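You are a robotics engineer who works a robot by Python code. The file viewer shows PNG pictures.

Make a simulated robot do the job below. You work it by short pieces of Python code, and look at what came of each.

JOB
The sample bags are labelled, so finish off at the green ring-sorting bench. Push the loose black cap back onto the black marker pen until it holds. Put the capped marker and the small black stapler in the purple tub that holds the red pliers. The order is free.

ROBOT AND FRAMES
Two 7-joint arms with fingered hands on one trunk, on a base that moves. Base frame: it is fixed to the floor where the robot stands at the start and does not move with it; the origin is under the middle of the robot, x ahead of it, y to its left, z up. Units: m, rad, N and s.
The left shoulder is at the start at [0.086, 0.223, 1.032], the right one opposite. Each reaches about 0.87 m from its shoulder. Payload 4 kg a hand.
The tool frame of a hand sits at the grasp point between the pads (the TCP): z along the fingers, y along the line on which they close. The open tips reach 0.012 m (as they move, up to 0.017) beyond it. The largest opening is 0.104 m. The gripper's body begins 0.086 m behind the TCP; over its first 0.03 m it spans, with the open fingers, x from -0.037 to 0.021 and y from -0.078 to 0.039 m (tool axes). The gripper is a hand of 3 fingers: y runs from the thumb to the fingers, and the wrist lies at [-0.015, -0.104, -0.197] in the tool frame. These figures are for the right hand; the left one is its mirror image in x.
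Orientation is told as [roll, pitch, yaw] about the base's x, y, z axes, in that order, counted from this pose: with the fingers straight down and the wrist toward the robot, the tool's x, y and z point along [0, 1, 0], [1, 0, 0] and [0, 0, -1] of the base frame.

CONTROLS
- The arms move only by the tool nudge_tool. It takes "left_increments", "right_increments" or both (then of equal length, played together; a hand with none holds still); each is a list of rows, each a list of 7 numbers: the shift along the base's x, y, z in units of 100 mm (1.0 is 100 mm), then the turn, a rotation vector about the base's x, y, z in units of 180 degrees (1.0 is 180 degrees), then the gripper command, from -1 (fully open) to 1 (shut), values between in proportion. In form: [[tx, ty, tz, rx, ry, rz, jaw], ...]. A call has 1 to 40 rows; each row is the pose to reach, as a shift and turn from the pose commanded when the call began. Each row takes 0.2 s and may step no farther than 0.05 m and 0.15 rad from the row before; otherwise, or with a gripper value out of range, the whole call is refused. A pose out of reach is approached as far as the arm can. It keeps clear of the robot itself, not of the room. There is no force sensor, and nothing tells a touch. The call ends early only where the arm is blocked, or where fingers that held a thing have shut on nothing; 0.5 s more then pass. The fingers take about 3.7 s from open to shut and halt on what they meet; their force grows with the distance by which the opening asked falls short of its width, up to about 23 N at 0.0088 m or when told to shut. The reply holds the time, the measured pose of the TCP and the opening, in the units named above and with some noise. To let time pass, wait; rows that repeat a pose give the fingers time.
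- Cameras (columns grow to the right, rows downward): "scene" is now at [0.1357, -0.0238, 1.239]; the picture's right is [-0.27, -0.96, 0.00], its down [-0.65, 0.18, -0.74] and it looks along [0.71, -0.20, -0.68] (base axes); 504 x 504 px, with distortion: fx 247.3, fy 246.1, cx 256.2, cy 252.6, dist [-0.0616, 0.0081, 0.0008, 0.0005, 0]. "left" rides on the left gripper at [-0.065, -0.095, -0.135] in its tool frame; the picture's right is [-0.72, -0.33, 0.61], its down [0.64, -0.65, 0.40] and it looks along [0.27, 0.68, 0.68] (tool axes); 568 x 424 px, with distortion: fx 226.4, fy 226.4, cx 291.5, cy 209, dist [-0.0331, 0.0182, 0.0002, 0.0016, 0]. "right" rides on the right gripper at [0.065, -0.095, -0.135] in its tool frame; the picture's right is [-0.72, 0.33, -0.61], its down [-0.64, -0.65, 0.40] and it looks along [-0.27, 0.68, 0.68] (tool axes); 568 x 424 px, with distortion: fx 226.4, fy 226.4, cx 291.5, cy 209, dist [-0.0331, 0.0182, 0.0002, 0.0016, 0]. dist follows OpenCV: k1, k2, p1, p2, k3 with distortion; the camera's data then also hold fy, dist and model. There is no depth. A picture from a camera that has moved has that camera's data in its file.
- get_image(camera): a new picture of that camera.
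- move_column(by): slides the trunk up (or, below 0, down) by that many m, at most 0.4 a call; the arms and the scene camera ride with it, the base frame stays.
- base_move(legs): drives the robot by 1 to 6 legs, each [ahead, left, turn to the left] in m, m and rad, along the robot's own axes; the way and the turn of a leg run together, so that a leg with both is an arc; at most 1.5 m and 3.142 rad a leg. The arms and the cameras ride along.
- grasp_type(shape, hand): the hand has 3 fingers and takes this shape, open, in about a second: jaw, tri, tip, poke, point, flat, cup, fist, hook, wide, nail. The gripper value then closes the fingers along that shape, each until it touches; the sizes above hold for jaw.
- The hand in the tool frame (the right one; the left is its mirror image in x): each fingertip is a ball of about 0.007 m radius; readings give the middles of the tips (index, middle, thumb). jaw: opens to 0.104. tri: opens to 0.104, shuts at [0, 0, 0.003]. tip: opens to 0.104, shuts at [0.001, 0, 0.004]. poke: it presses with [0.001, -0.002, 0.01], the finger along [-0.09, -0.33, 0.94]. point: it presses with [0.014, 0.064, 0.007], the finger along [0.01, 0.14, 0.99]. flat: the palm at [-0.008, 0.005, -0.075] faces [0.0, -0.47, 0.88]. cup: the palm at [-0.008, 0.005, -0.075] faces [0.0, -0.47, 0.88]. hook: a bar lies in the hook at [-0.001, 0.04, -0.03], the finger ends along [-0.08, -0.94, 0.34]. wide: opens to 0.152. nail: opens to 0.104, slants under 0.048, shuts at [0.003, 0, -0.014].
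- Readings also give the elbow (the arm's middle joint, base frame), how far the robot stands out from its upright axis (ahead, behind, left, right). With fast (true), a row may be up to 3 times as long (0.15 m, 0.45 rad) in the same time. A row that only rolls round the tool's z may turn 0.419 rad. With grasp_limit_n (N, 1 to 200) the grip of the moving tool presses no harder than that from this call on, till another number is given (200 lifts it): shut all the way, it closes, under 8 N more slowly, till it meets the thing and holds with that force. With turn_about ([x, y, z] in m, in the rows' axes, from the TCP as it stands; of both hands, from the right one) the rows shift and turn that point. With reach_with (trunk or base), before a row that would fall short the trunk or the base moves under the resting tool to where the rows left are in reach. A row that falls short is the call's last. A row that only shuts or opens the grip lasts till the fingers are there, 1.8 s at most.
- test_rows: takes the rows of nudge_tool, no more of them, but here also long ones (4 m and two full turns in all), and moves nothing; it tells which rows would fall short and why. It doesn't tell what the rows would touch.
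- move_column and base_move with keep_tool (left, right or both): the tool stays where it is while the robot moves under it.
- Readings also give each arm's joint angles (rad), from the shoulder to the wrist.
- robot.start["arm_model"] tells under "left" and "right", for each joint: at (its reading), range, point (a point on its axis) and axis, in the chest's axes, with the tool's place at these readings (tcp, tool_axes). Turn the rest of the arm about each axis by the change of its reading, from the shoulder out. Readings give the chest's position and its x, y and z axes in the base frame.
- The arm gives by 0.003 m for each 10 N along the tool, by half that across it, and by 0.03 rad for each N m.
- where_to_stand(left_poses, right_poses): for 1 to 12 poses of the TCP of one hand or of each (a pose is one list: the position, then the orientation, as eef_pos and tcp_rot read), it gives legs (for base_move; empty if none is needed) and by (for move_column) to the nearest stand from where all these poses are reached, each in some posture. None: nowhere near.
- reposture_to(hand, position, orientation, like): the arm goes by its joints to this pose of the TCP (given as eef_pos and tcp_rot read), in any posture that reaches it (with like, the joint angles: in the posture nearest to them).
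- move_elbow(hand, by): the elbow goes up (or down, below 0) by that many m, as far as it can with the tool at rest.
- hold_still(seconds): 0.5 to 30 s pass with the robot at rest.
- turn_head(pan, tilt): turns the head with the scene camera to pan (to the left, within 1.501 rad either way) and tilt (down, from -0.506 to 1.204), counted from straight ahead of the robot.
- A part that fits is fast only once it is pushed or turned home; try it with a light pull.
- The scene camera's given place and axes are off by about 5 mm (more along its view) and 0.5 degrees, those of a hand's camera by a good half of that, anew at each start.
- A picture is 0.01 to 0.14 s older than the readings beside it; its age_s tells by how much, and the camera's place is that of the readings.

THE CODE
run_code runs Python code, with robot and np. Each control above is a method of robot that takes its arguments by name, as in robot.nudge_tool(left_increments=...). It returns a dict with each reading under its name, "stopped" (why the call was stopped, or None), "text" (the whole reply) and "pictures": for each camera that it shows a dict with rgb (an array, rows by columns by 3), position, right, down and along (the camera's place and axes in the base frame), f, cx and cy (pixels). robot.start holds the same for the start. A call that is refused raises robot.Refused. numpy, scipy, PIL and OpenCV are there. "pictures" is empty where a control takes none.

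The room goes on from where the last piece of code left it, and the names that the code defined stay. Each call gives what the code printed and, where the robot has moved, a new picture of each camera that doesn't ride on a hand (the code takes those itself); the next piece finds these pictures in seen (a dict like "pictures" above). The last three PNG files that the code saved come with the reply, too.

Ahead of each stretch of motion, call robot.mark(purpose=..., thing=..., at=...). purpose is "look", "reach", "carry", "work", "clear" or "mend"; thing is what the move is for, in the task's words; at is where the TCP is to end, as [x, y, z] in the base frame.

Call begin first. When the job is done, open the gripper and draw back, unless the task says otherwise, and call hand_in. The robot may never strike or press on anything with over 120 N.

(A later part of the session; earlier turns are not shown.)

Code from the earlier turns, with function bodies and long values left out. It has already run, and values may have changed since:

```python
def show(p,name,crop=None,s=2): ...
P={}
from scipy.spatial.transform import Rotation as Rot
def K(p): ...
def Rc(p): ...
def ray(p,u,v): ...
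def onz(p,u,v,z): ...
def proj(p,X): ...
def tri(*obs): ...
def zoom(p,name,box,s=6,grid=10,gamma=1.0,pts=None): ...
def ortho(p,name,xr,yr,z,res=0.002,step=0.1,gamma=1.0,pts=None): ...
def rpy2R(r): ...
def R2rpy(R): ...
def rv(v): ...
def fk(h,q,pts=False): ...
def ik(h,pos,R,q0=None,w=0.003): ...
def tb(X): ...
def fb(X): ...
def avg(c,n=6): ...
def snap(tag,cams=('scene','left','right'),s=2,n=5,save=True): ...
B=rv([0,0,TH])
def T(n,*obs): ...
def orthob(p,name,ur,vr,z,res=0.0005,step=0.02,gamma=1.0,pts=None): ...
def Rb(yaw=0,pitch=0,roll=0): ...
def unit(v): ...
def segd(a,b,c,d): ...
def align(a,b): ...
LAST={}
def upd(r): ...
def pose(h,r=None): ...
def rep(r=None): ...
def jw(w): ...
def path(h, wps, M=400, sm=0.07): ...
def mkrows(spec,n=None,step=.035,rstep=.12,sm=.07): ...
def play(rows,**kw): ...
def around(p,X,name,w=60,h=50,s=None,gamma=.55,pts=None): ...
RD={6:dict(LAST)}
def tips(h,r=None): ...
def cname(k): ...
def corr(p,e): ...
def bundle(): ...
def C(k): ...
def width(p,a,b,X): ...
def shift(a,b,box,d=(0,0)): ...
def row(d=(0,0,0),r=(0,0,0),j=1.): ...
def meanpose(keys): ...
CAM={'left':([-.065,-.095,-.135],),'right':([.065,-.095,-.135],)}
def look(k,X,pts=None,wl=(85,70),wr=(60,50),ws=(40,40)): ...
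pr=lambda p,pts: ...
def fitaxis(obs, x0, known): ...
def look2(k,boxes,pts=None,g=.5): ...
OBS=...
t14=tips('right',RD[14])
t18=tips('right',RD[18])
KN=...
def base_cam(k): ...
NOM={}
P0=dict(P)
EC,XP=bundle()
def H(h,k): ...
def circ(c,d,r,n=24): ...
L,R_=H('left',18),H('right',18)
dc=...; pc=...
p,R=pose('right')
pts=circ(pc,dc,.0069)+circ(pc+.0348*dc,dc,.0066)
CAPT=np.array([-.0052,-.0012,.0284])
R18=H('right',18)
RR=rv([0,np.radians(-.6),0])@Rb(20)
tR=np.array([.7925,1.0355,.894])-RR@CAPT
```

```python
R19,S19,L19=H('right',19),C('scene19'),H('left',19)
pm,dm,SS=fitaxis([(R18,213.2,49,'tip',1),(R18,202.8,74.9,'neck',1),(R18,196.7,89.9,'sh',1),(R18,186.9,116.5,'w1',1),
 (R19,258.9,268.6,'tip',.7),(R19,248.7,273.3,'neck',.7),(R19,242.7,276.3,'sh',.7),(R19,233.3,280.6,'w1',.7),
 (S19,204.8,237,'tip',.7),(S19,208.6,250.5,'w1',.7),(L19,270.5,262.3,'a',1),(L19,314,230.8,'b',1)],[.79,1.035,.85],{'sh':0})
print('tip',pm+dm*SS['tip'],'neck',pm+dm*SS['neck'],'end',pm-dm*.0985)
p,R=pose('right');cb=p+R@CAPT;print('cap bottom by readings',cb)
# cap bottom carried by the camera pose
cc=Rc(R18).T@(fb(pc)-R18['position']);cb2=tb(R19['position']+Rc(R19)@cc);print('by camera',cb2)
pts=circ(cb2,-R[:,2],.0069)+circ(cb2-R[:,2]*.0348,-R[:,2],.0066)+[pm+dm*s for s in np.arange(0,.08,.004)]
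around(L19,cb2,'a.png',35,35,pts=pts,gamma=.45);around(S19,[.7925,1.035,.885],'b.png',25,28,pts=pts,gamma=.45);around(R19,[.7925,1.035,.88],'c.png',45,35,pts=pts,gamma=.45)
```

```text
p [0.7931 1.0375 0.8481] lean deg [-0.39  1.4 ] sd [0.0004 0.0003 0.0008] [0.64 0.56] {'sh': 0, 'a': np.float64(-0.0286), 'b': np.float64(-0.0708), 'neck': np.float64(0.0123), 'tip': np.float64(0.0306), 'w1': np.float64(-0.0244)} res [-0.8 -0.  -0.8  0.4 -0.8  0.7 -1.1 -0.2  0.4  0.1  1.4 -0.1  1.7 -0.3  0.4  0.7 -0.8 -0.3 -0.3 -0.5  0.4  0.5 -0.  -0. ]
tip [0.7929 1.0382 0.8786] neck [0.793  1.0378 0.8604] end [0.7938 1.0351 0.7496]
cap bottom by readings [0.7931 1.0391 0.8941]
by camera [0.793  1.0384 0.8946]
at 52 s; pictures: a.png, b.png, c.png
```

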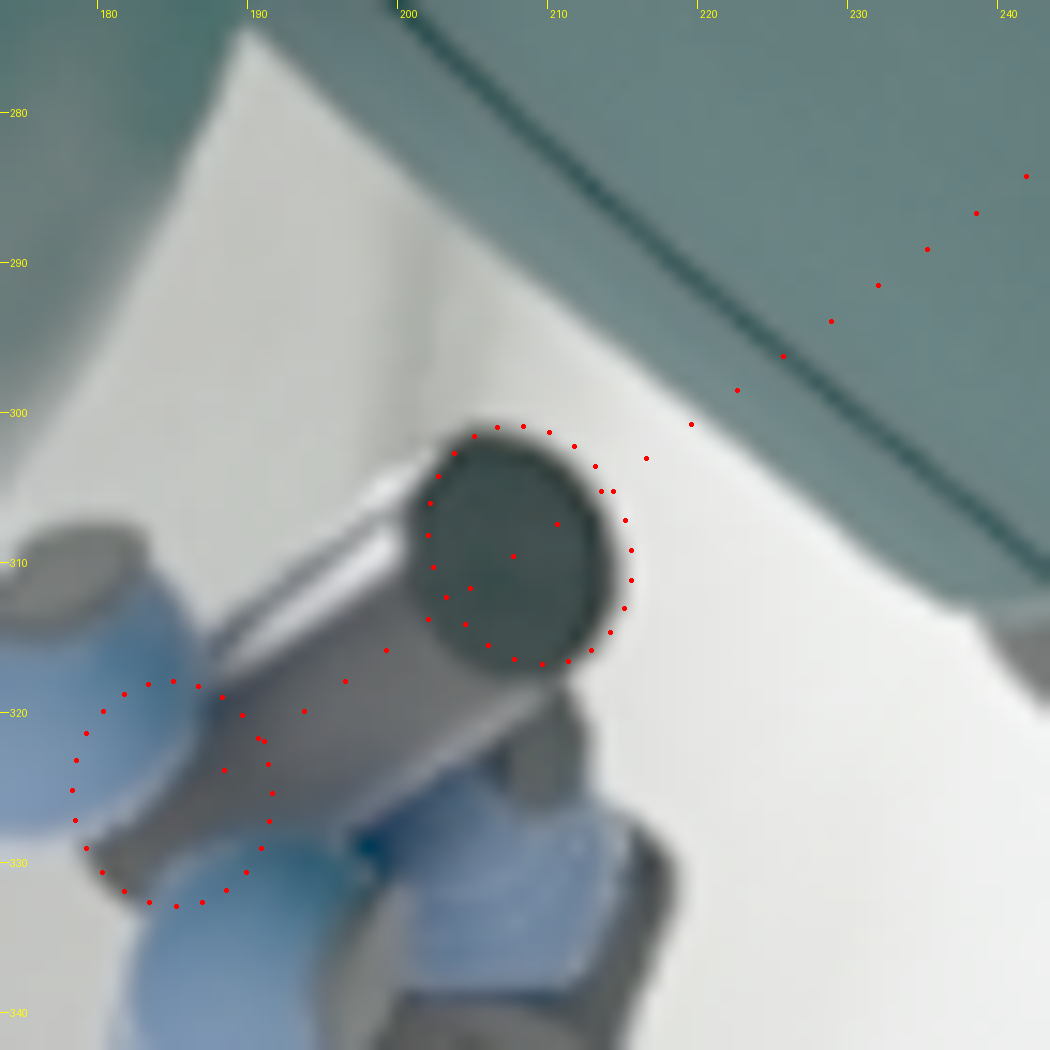

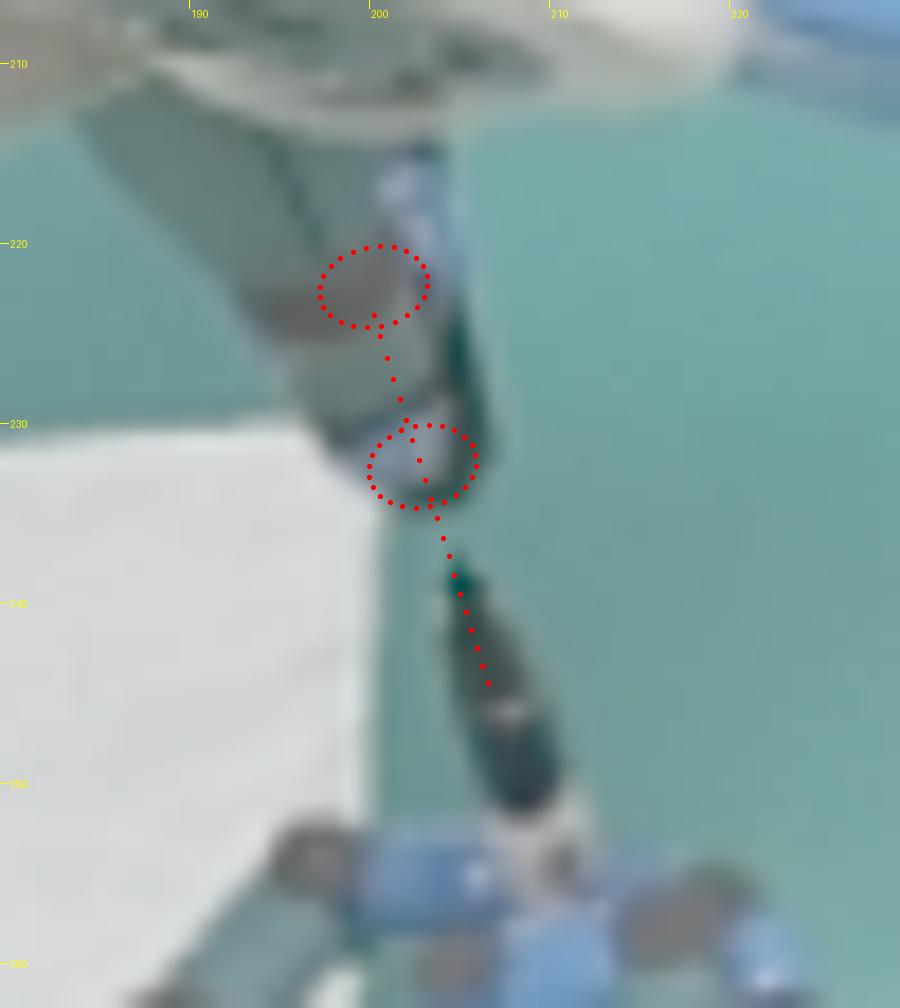

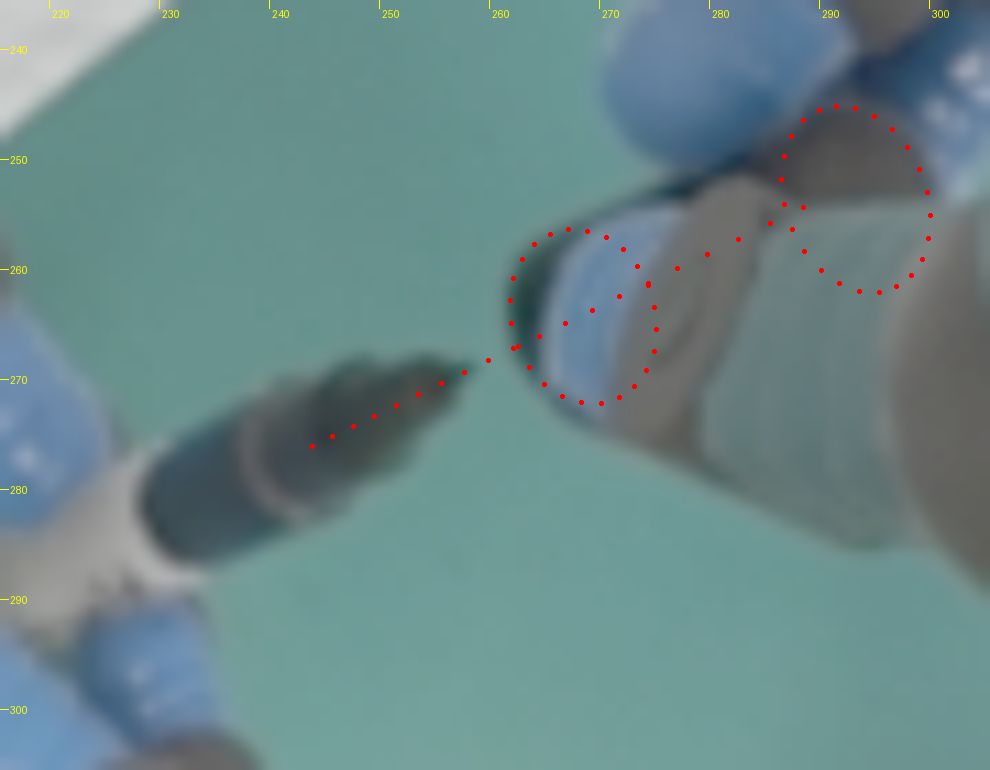

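```python
robot.mark(purpose='work',thing='push the black cap onto the marker pen',at=list(fb(pose('right')[0]+[0,-.001,-.05])))
D=np.array([.0001,-.0005,-.031])
play({'right_increments':[row(D*s) for s in (.15,.4,.62,.8,.92,1)]})
look2(20,[('right',[.7925,1.035,.865],45,35),('scene',[.7925,1.035,.87],25,28),('left',[.7925,1.035,.85],75,65)],None,g=.45)
print(shift(P['right19'],P['right20'],(284,240,304,256)),shift(P['left19'],P['left20'],(265,225,310,270)))
```

```text
t 53.8 stopped None chest [0.305  0.9208 1.1322]
left [0.806  1.0313 0.8017] [  90.2   -4.1 -102.2] w 0.0063 [[-0.0026, 0.0084, -0.0123], [0.0089, -0.0015, -0.0583], [-0.0023, -0.0139, -0.0152]] 
   q [0.22, 1.011, -1.009, 1.932, 0.949, 0.436, -1.719] elbow [0.4469 1.3971 0.9513]
right [0.7916 1.0413 0.8908] [-0.1 -0.9 19.7] w 0.0063 [[0.0065, 0.005, 0.0035], [-0.0103, 0.0107, 0.0038], [0.0002, -0.0122, 0.0024]] 
   q [1.044, 0.278, -1.009, 1.878, 0.499, -1.656, 1.11] elbow [0.6752 0.6832 0.9894]
(array([ 0.1432, -0.6152]), 0.978) (array([-0.0078,  0.0031]), 0.999)
at 54 s; pictures: scene, a.png, b.png, c.png
```

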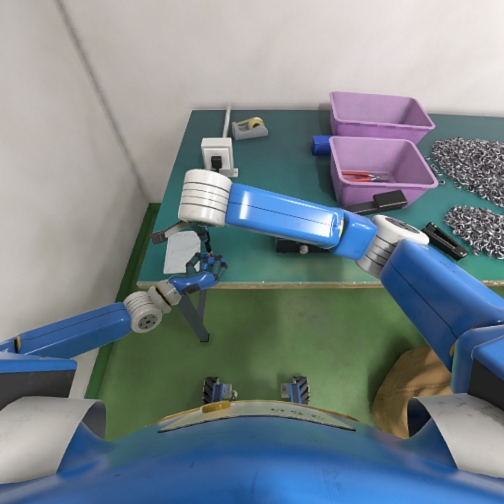

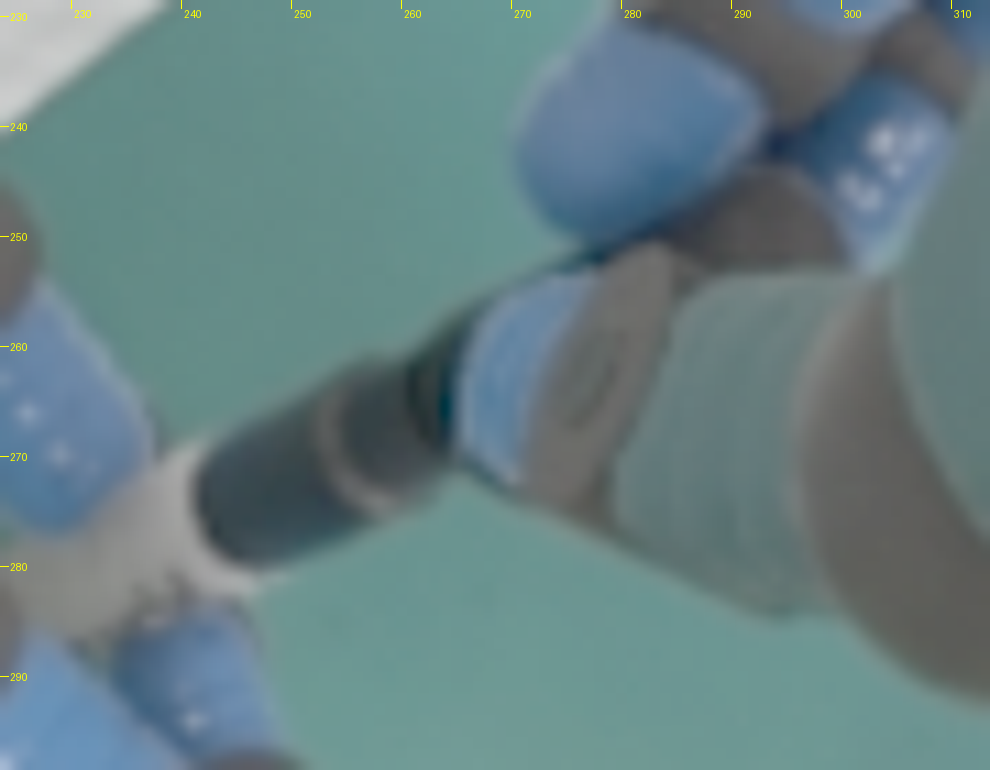

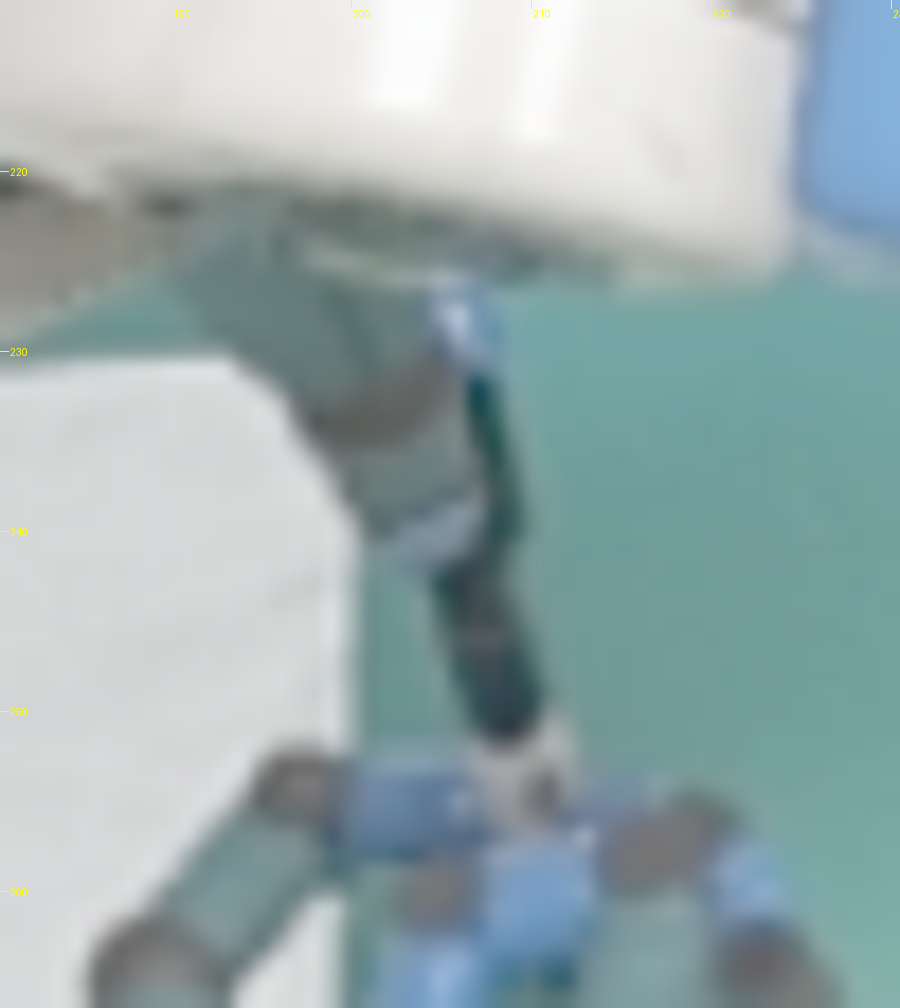

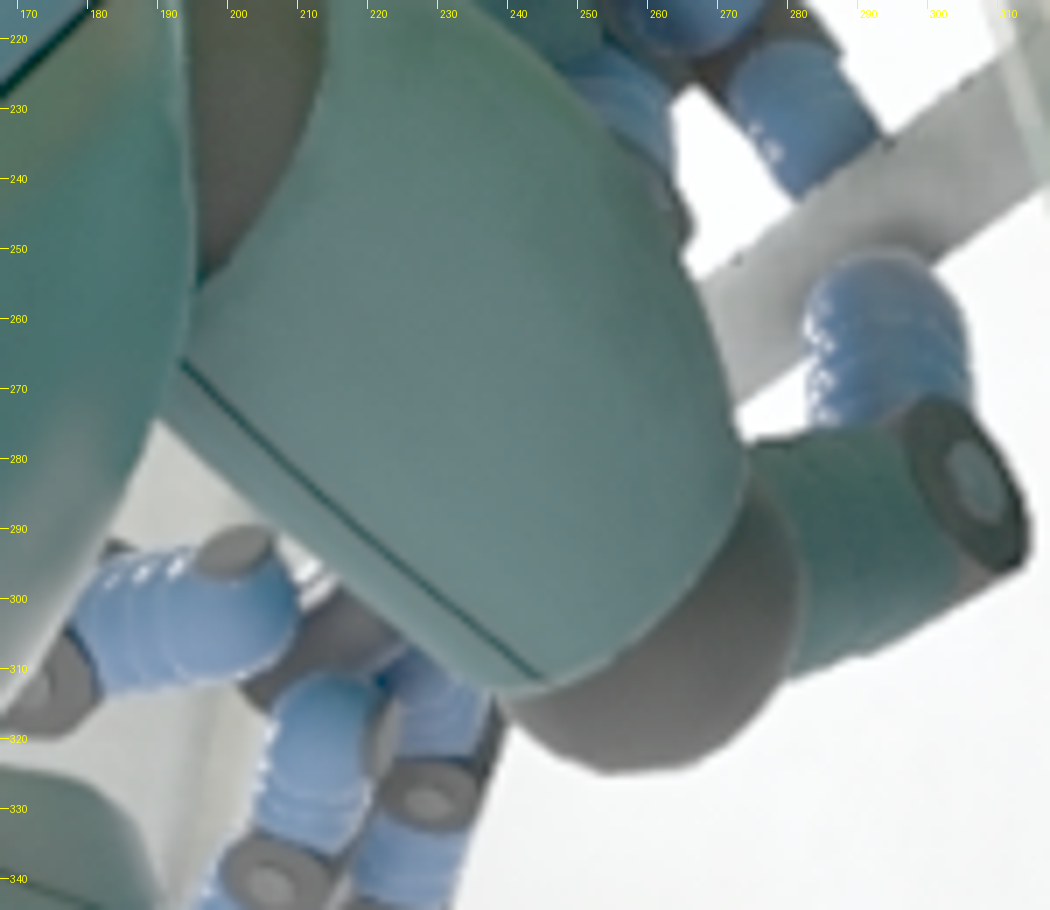

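```python
D=np.array([.0001,0,-.0185])
play({'right_increments':[row(D*s) for s in (.12,.26,.42,.58,.72,.84,.93,1,1)]})
look2(21,[('right',[.7925,1.035,.852],45,35),('scene',[.7925,1.035,.86],25,28),('left',[.7925,1.035,.84],75,65)],None,g=.45)
print(shift(P['right20'],P['right21'],(284,240,304,256)),shift(P['left20'],P['left21'],(265,225,310,270)))
```

```text
t 55.7 stopped None chest [0.3044 0.9194 1.1336]
left [0.806  1.0313 0.8017] [  90.2   -4.  -102.2] w 0.006 [[-0.0026, 0.0084, -0.0123], [0.0089, -0.0015, -0.0583], [-0.0023, -0.0139, -0.0152]] 
   q [0.222, 1.009, -1.011, 1.927, 0.946, 0.44, -1.717] elbow [0.4498 1.398  0.9513]
right [0.7924 1.041  0.8759] [-0.  -1.  19.6] w 0.0072 [[0.0065, 0.005, 0.0035], [-0.0106, 0.0104, 0.0039], [0.0016, -0.0123, 0.0026]] 
   q [1.028, 0.283, -1.044, 1.866, 0.48, -1.616, 1.124] elbow [0.669  0.6769 0.9895]
(array([0.1401, 0.1497]), 0.986) (array([0.0844, 0.163 ]), 0.997)
at 56 s; pictures: scene, a.png, b.png, c.png
```

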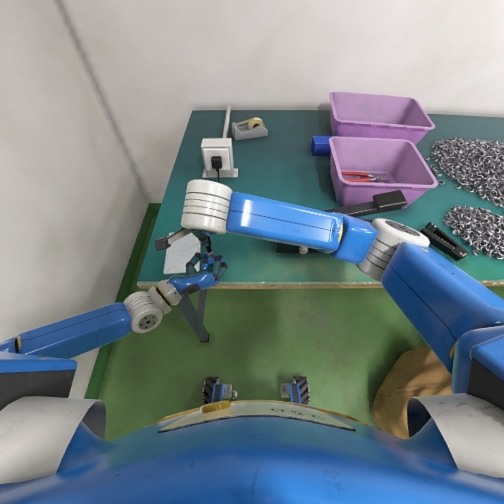

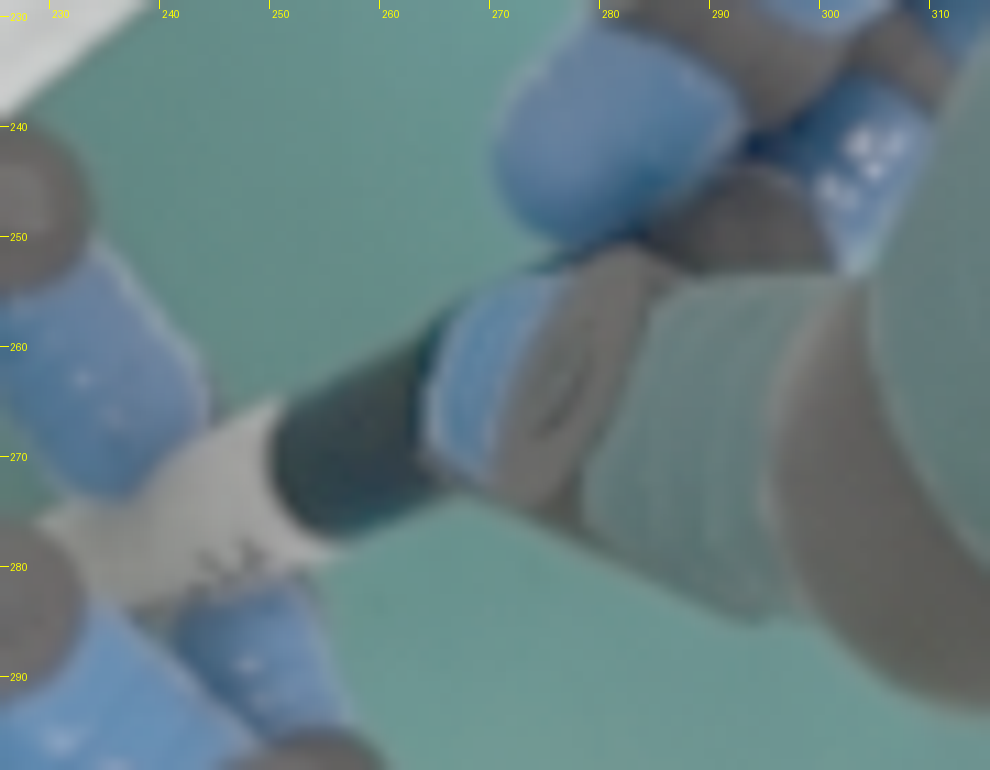

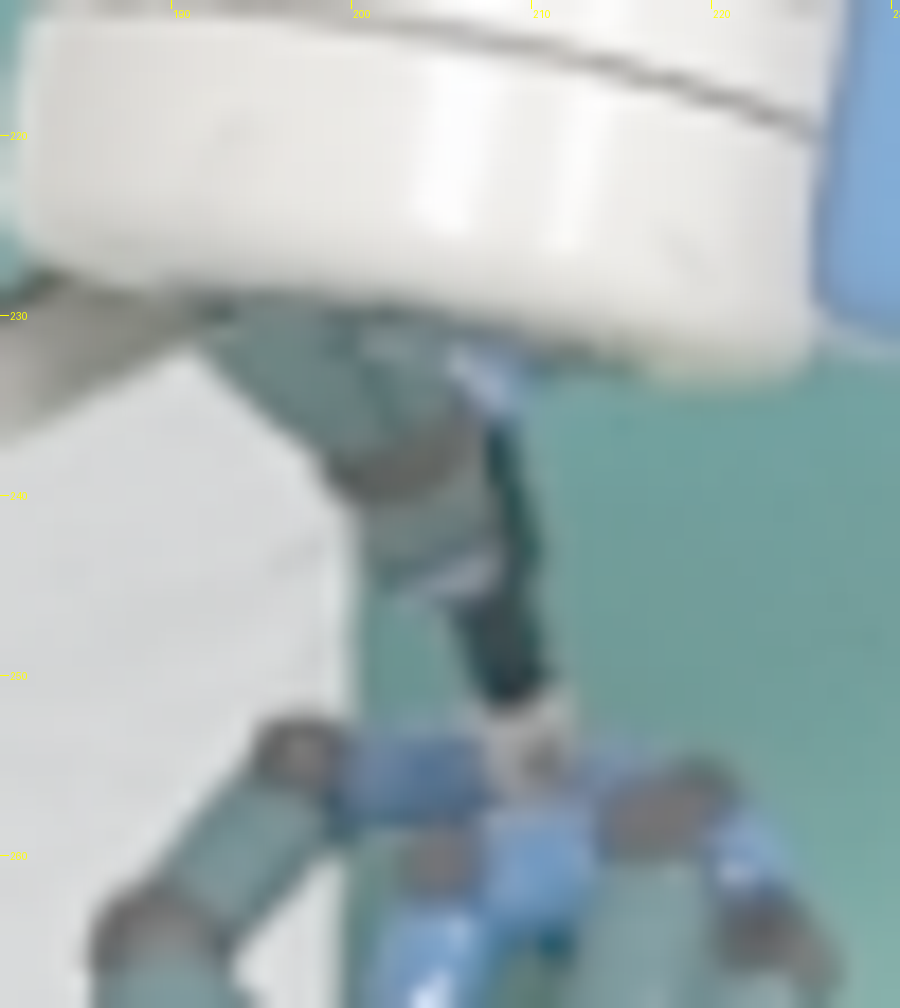

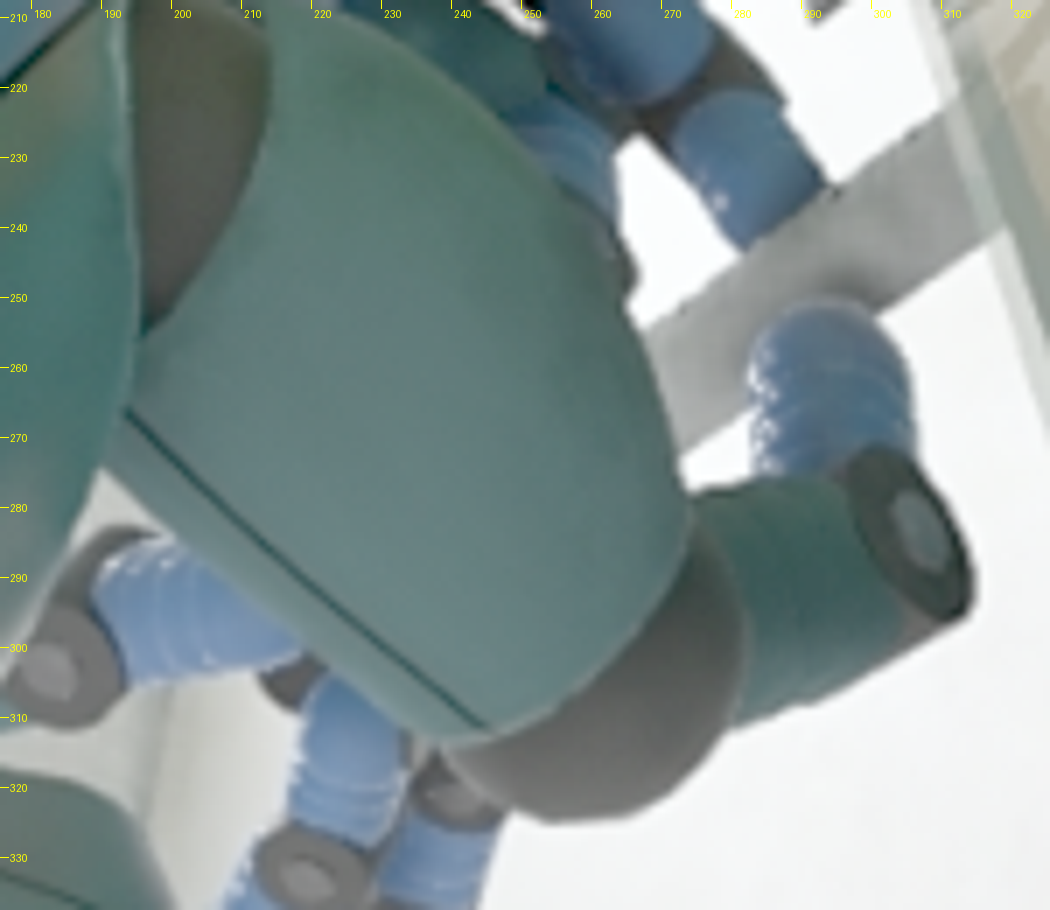

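```python
play({'right_increments':[row((0,0,z)) for z in (-.0012,-.0024,-.003,-.003)]})
look2(22,[('right',[.7925,1.035,.852],45,35),('scene',[.7925,1.035,.86],25,28),('left',[.7925,1.035,.84],75,65)],None,g=.45)
print('cap top',shift(P['right21'],P['right22'],(284,240,304,256)),'label',shift(P['right21'],P['right22'],(238,260,260,284)),'left',shift(P['left21'],P['left22'],(265,225,310,270)),shift(P['left21'],P['left22'],(208,300,222,312)))
```

```text
t 56.6 stopped None chest [0.3039 0.9194 1.1336]
left [0.8054 1.0307 0.8014] [  90.2   -4.  -102.2] w 0.006 [[-0.0026, 0.0084, -0.0123], [0.0089, -0.0015, -0.0583], [-0.0023, -0.0139, -0.0152]] 
   q [0.222, 1.009, -1.012, 1.927, 0.946, 0.44, -1.717] elbow [0.4498 1.398  0.9513]
right [0.791 1.041 0.875] [-0.1 -1.  19.7] w 0.0074 [[0.0065, 0.005, 0.0035], [-0.0106, 0.0104, 0.0039], [0.0008, -0.0129, 0.0021]] 
   q [1.025, 0.284, -1.047, 1.869, 0.475, -1.614, 1.127] elbow [0.6704 0.6803 0.9879]
cap top (array([ 0.1662, -0.174 ]), 0.986) label (array([ 0.7711, -0.4064]), 0.987) left (array([-0.05  , -0.0643]), 0.999) (array([-0.7443, -0.4941]), 0.992)
at 57 s; pictures: scene, a.png, b.png, c.png
```

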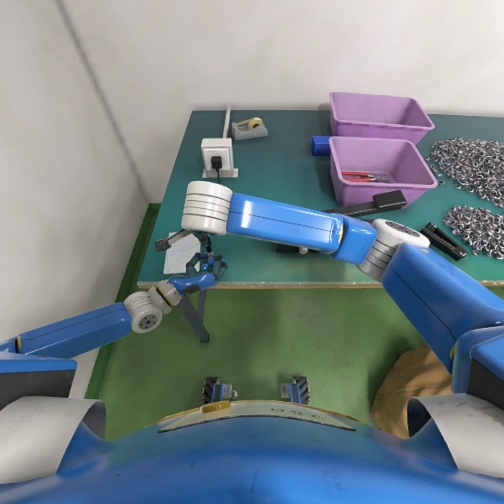

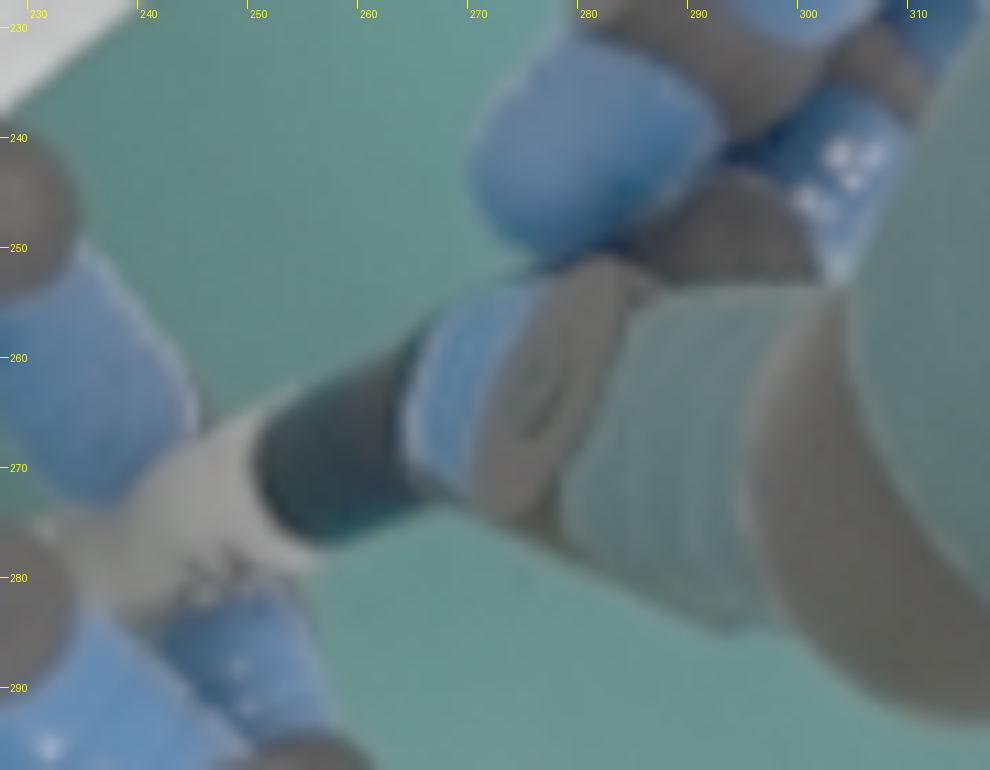

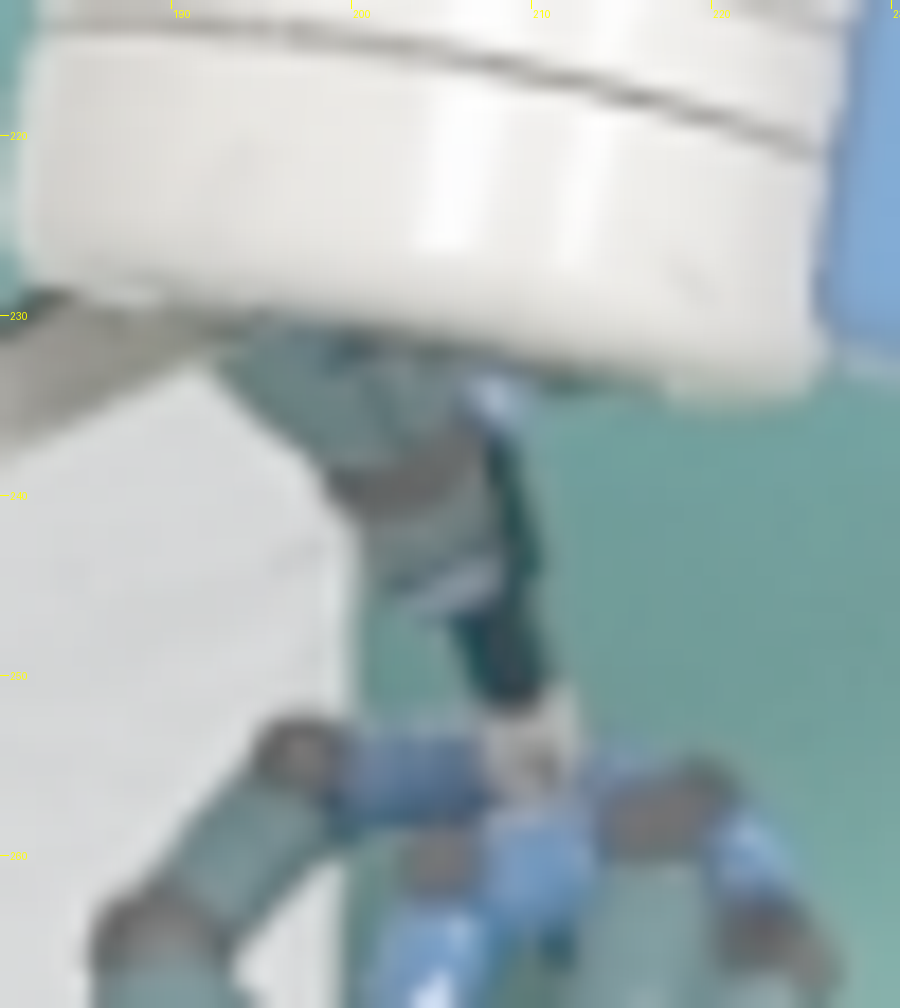

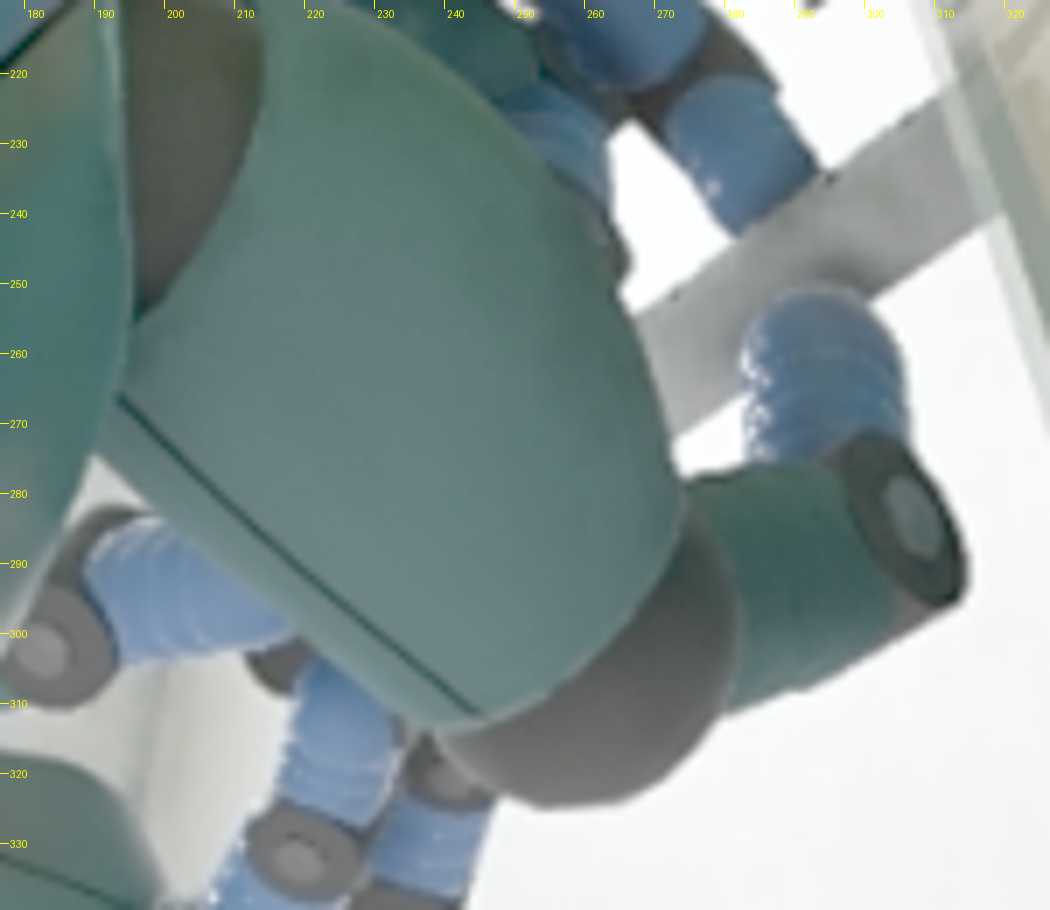

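```python
robot.mark(purpose='work',thing='light pull on the black cap',at=list(fb(pose('right')[0]+[0,0,.006])))
play({'right_increments':[row((0,0,z)) for z in (.002,.004,.006,.008,.010,.012)]},grasp_limit_n=2)
look2(23,[('right',[.7925,1.035,.857],45,35),('scene',[.7925,1.035,.86],25,28),('left',[.7925,1.035,.84],75,65)],None,g=.45)
print('left',shift(P['left22'],P['left23'],(265,225,310,270)))
```

```text
t 58.3 stopped None chest [0.3048 0.9197 1.1335]
left [0.806  1.0311 0.8027] [  90.1   -4.  -102.2] w 0.006 [[-0.0026, 0.0084, -0.0123], [0.0089, -0.0015, -0.0583], [-0.0023, -0.0139, -0.0152]] 
   q [0.22, 1.011, -1.011, 1.93, 0.948, 0.438, -1.719] elbow [0.4498 1.398  0.9513]
right [0.7925 1.0416 0.8814] [-0.1 -0.8 19.8] w 0.0071 [[0.0062, 0.0061, 0.0035], [-0.0106, 0.0104, 0.0039], [0.0016, -0.0132, 0.0029]] 
   q [1.035, 0.281, -1.031, 1.873, 0.49, -1.632, 1.121] elbow [0.6718 0.6837 0.9933]
left (array([ 0.0714, -0.0859]), 0.997)
at 58 s; pictures: scene, a.png, b.png, c.png
```

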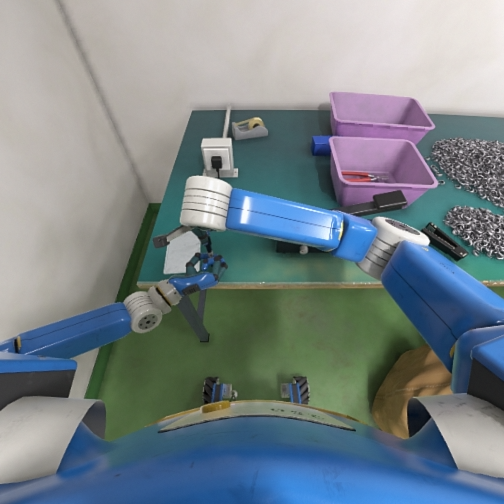

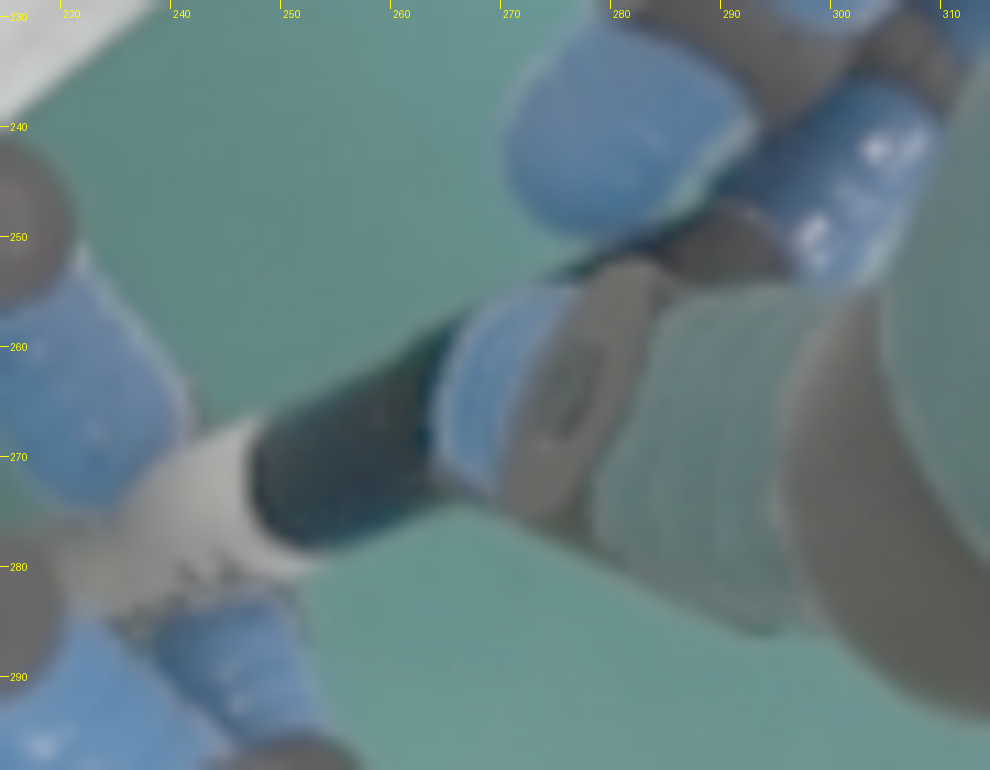

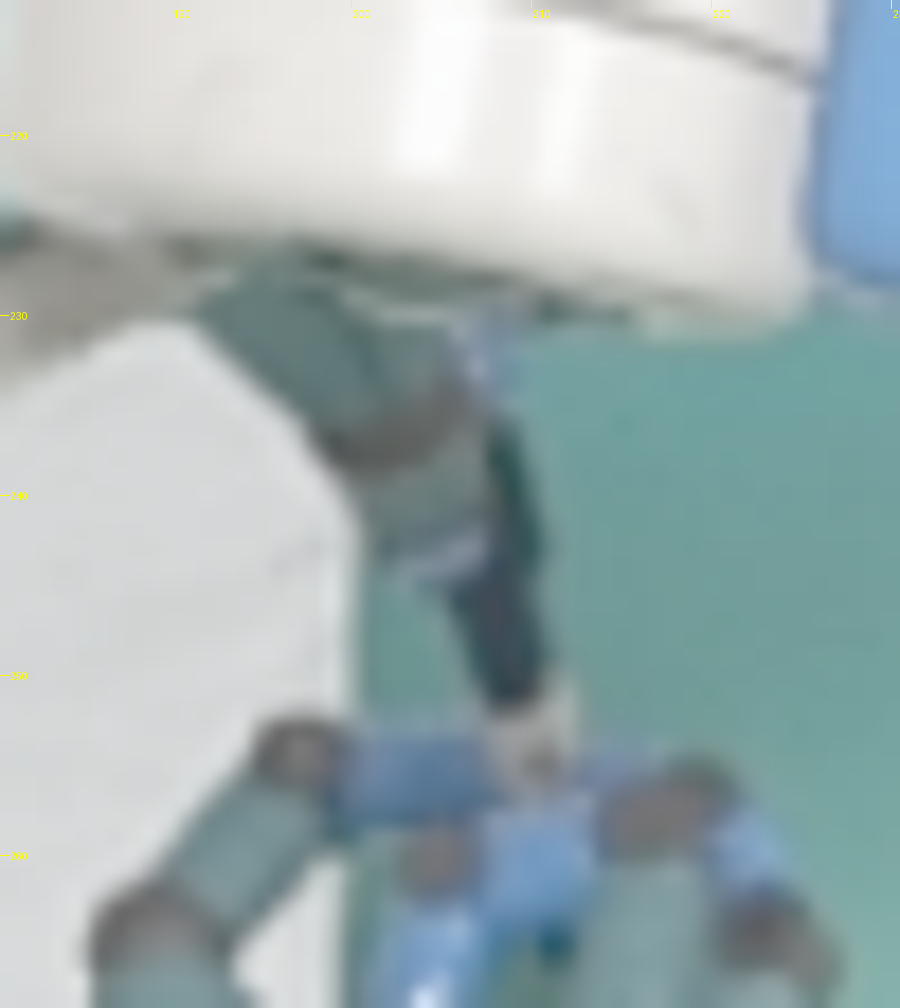

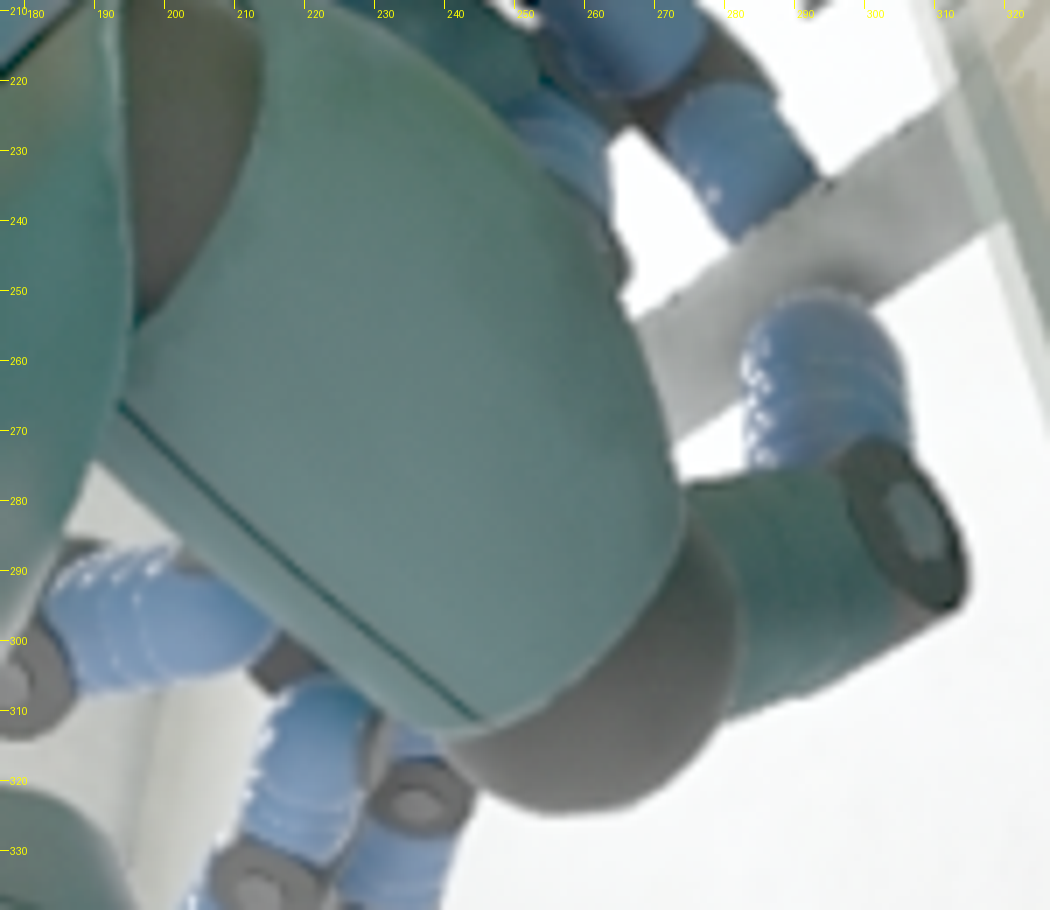

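```python
p,R=pose('right')
tR=np.array([.76,.72,1.02]);RR=Rb(25)
robot.mark(purpose='clear',thing='capped marker pen',at=list(fb(tR)))
rows=mkrows({'right':([(.3,p+[0,0,.055],R),(1,tR,RR)],jw(.085))},n=16,sm=.05)
rows['right_increments']=[row(j=jw(.025))]+rows['right_increments']
play(rows,grasp_limit_n=15)
snap(24);RD[24]=dict(LAST)
around(H('right',24),[.7925,1.037,.85],'left.png',35,35,gamma=.45)
```

```text
t 63.6 stopped None chest [0.3036 0.9182 1.1327]
left [0.8045 1.0301 0.8019] [  90.1   -4.  -102.2] w 0.0063 [[-0.0026, 0.0084, -0.0123], [0.0089, -0.0015, -0.0583], [-0.0032, -0.0139, -0.0152]] 
   q [0.222, 1.011, -1.012, 1.927, 0.946, 0.44, -1.717] elbow [0.4498 1.398  0.9513]
right [0.7607 0.7179 1.0209] [ 0.3  0.  25.1] w 0.0855 [[0.0059, 0.0493, 0.0038], [-0.012, 0.0492, 0.0042], [0.0, -0.0505, 0.0023]] 
   q [0.599, 1.096, -0.131, 2.356, 1.244, -1.625, 0.583] elbow [0.537  0.4266 1.0414]
at 64 s; pictures: scene, scene.png, right.png, left.png
```

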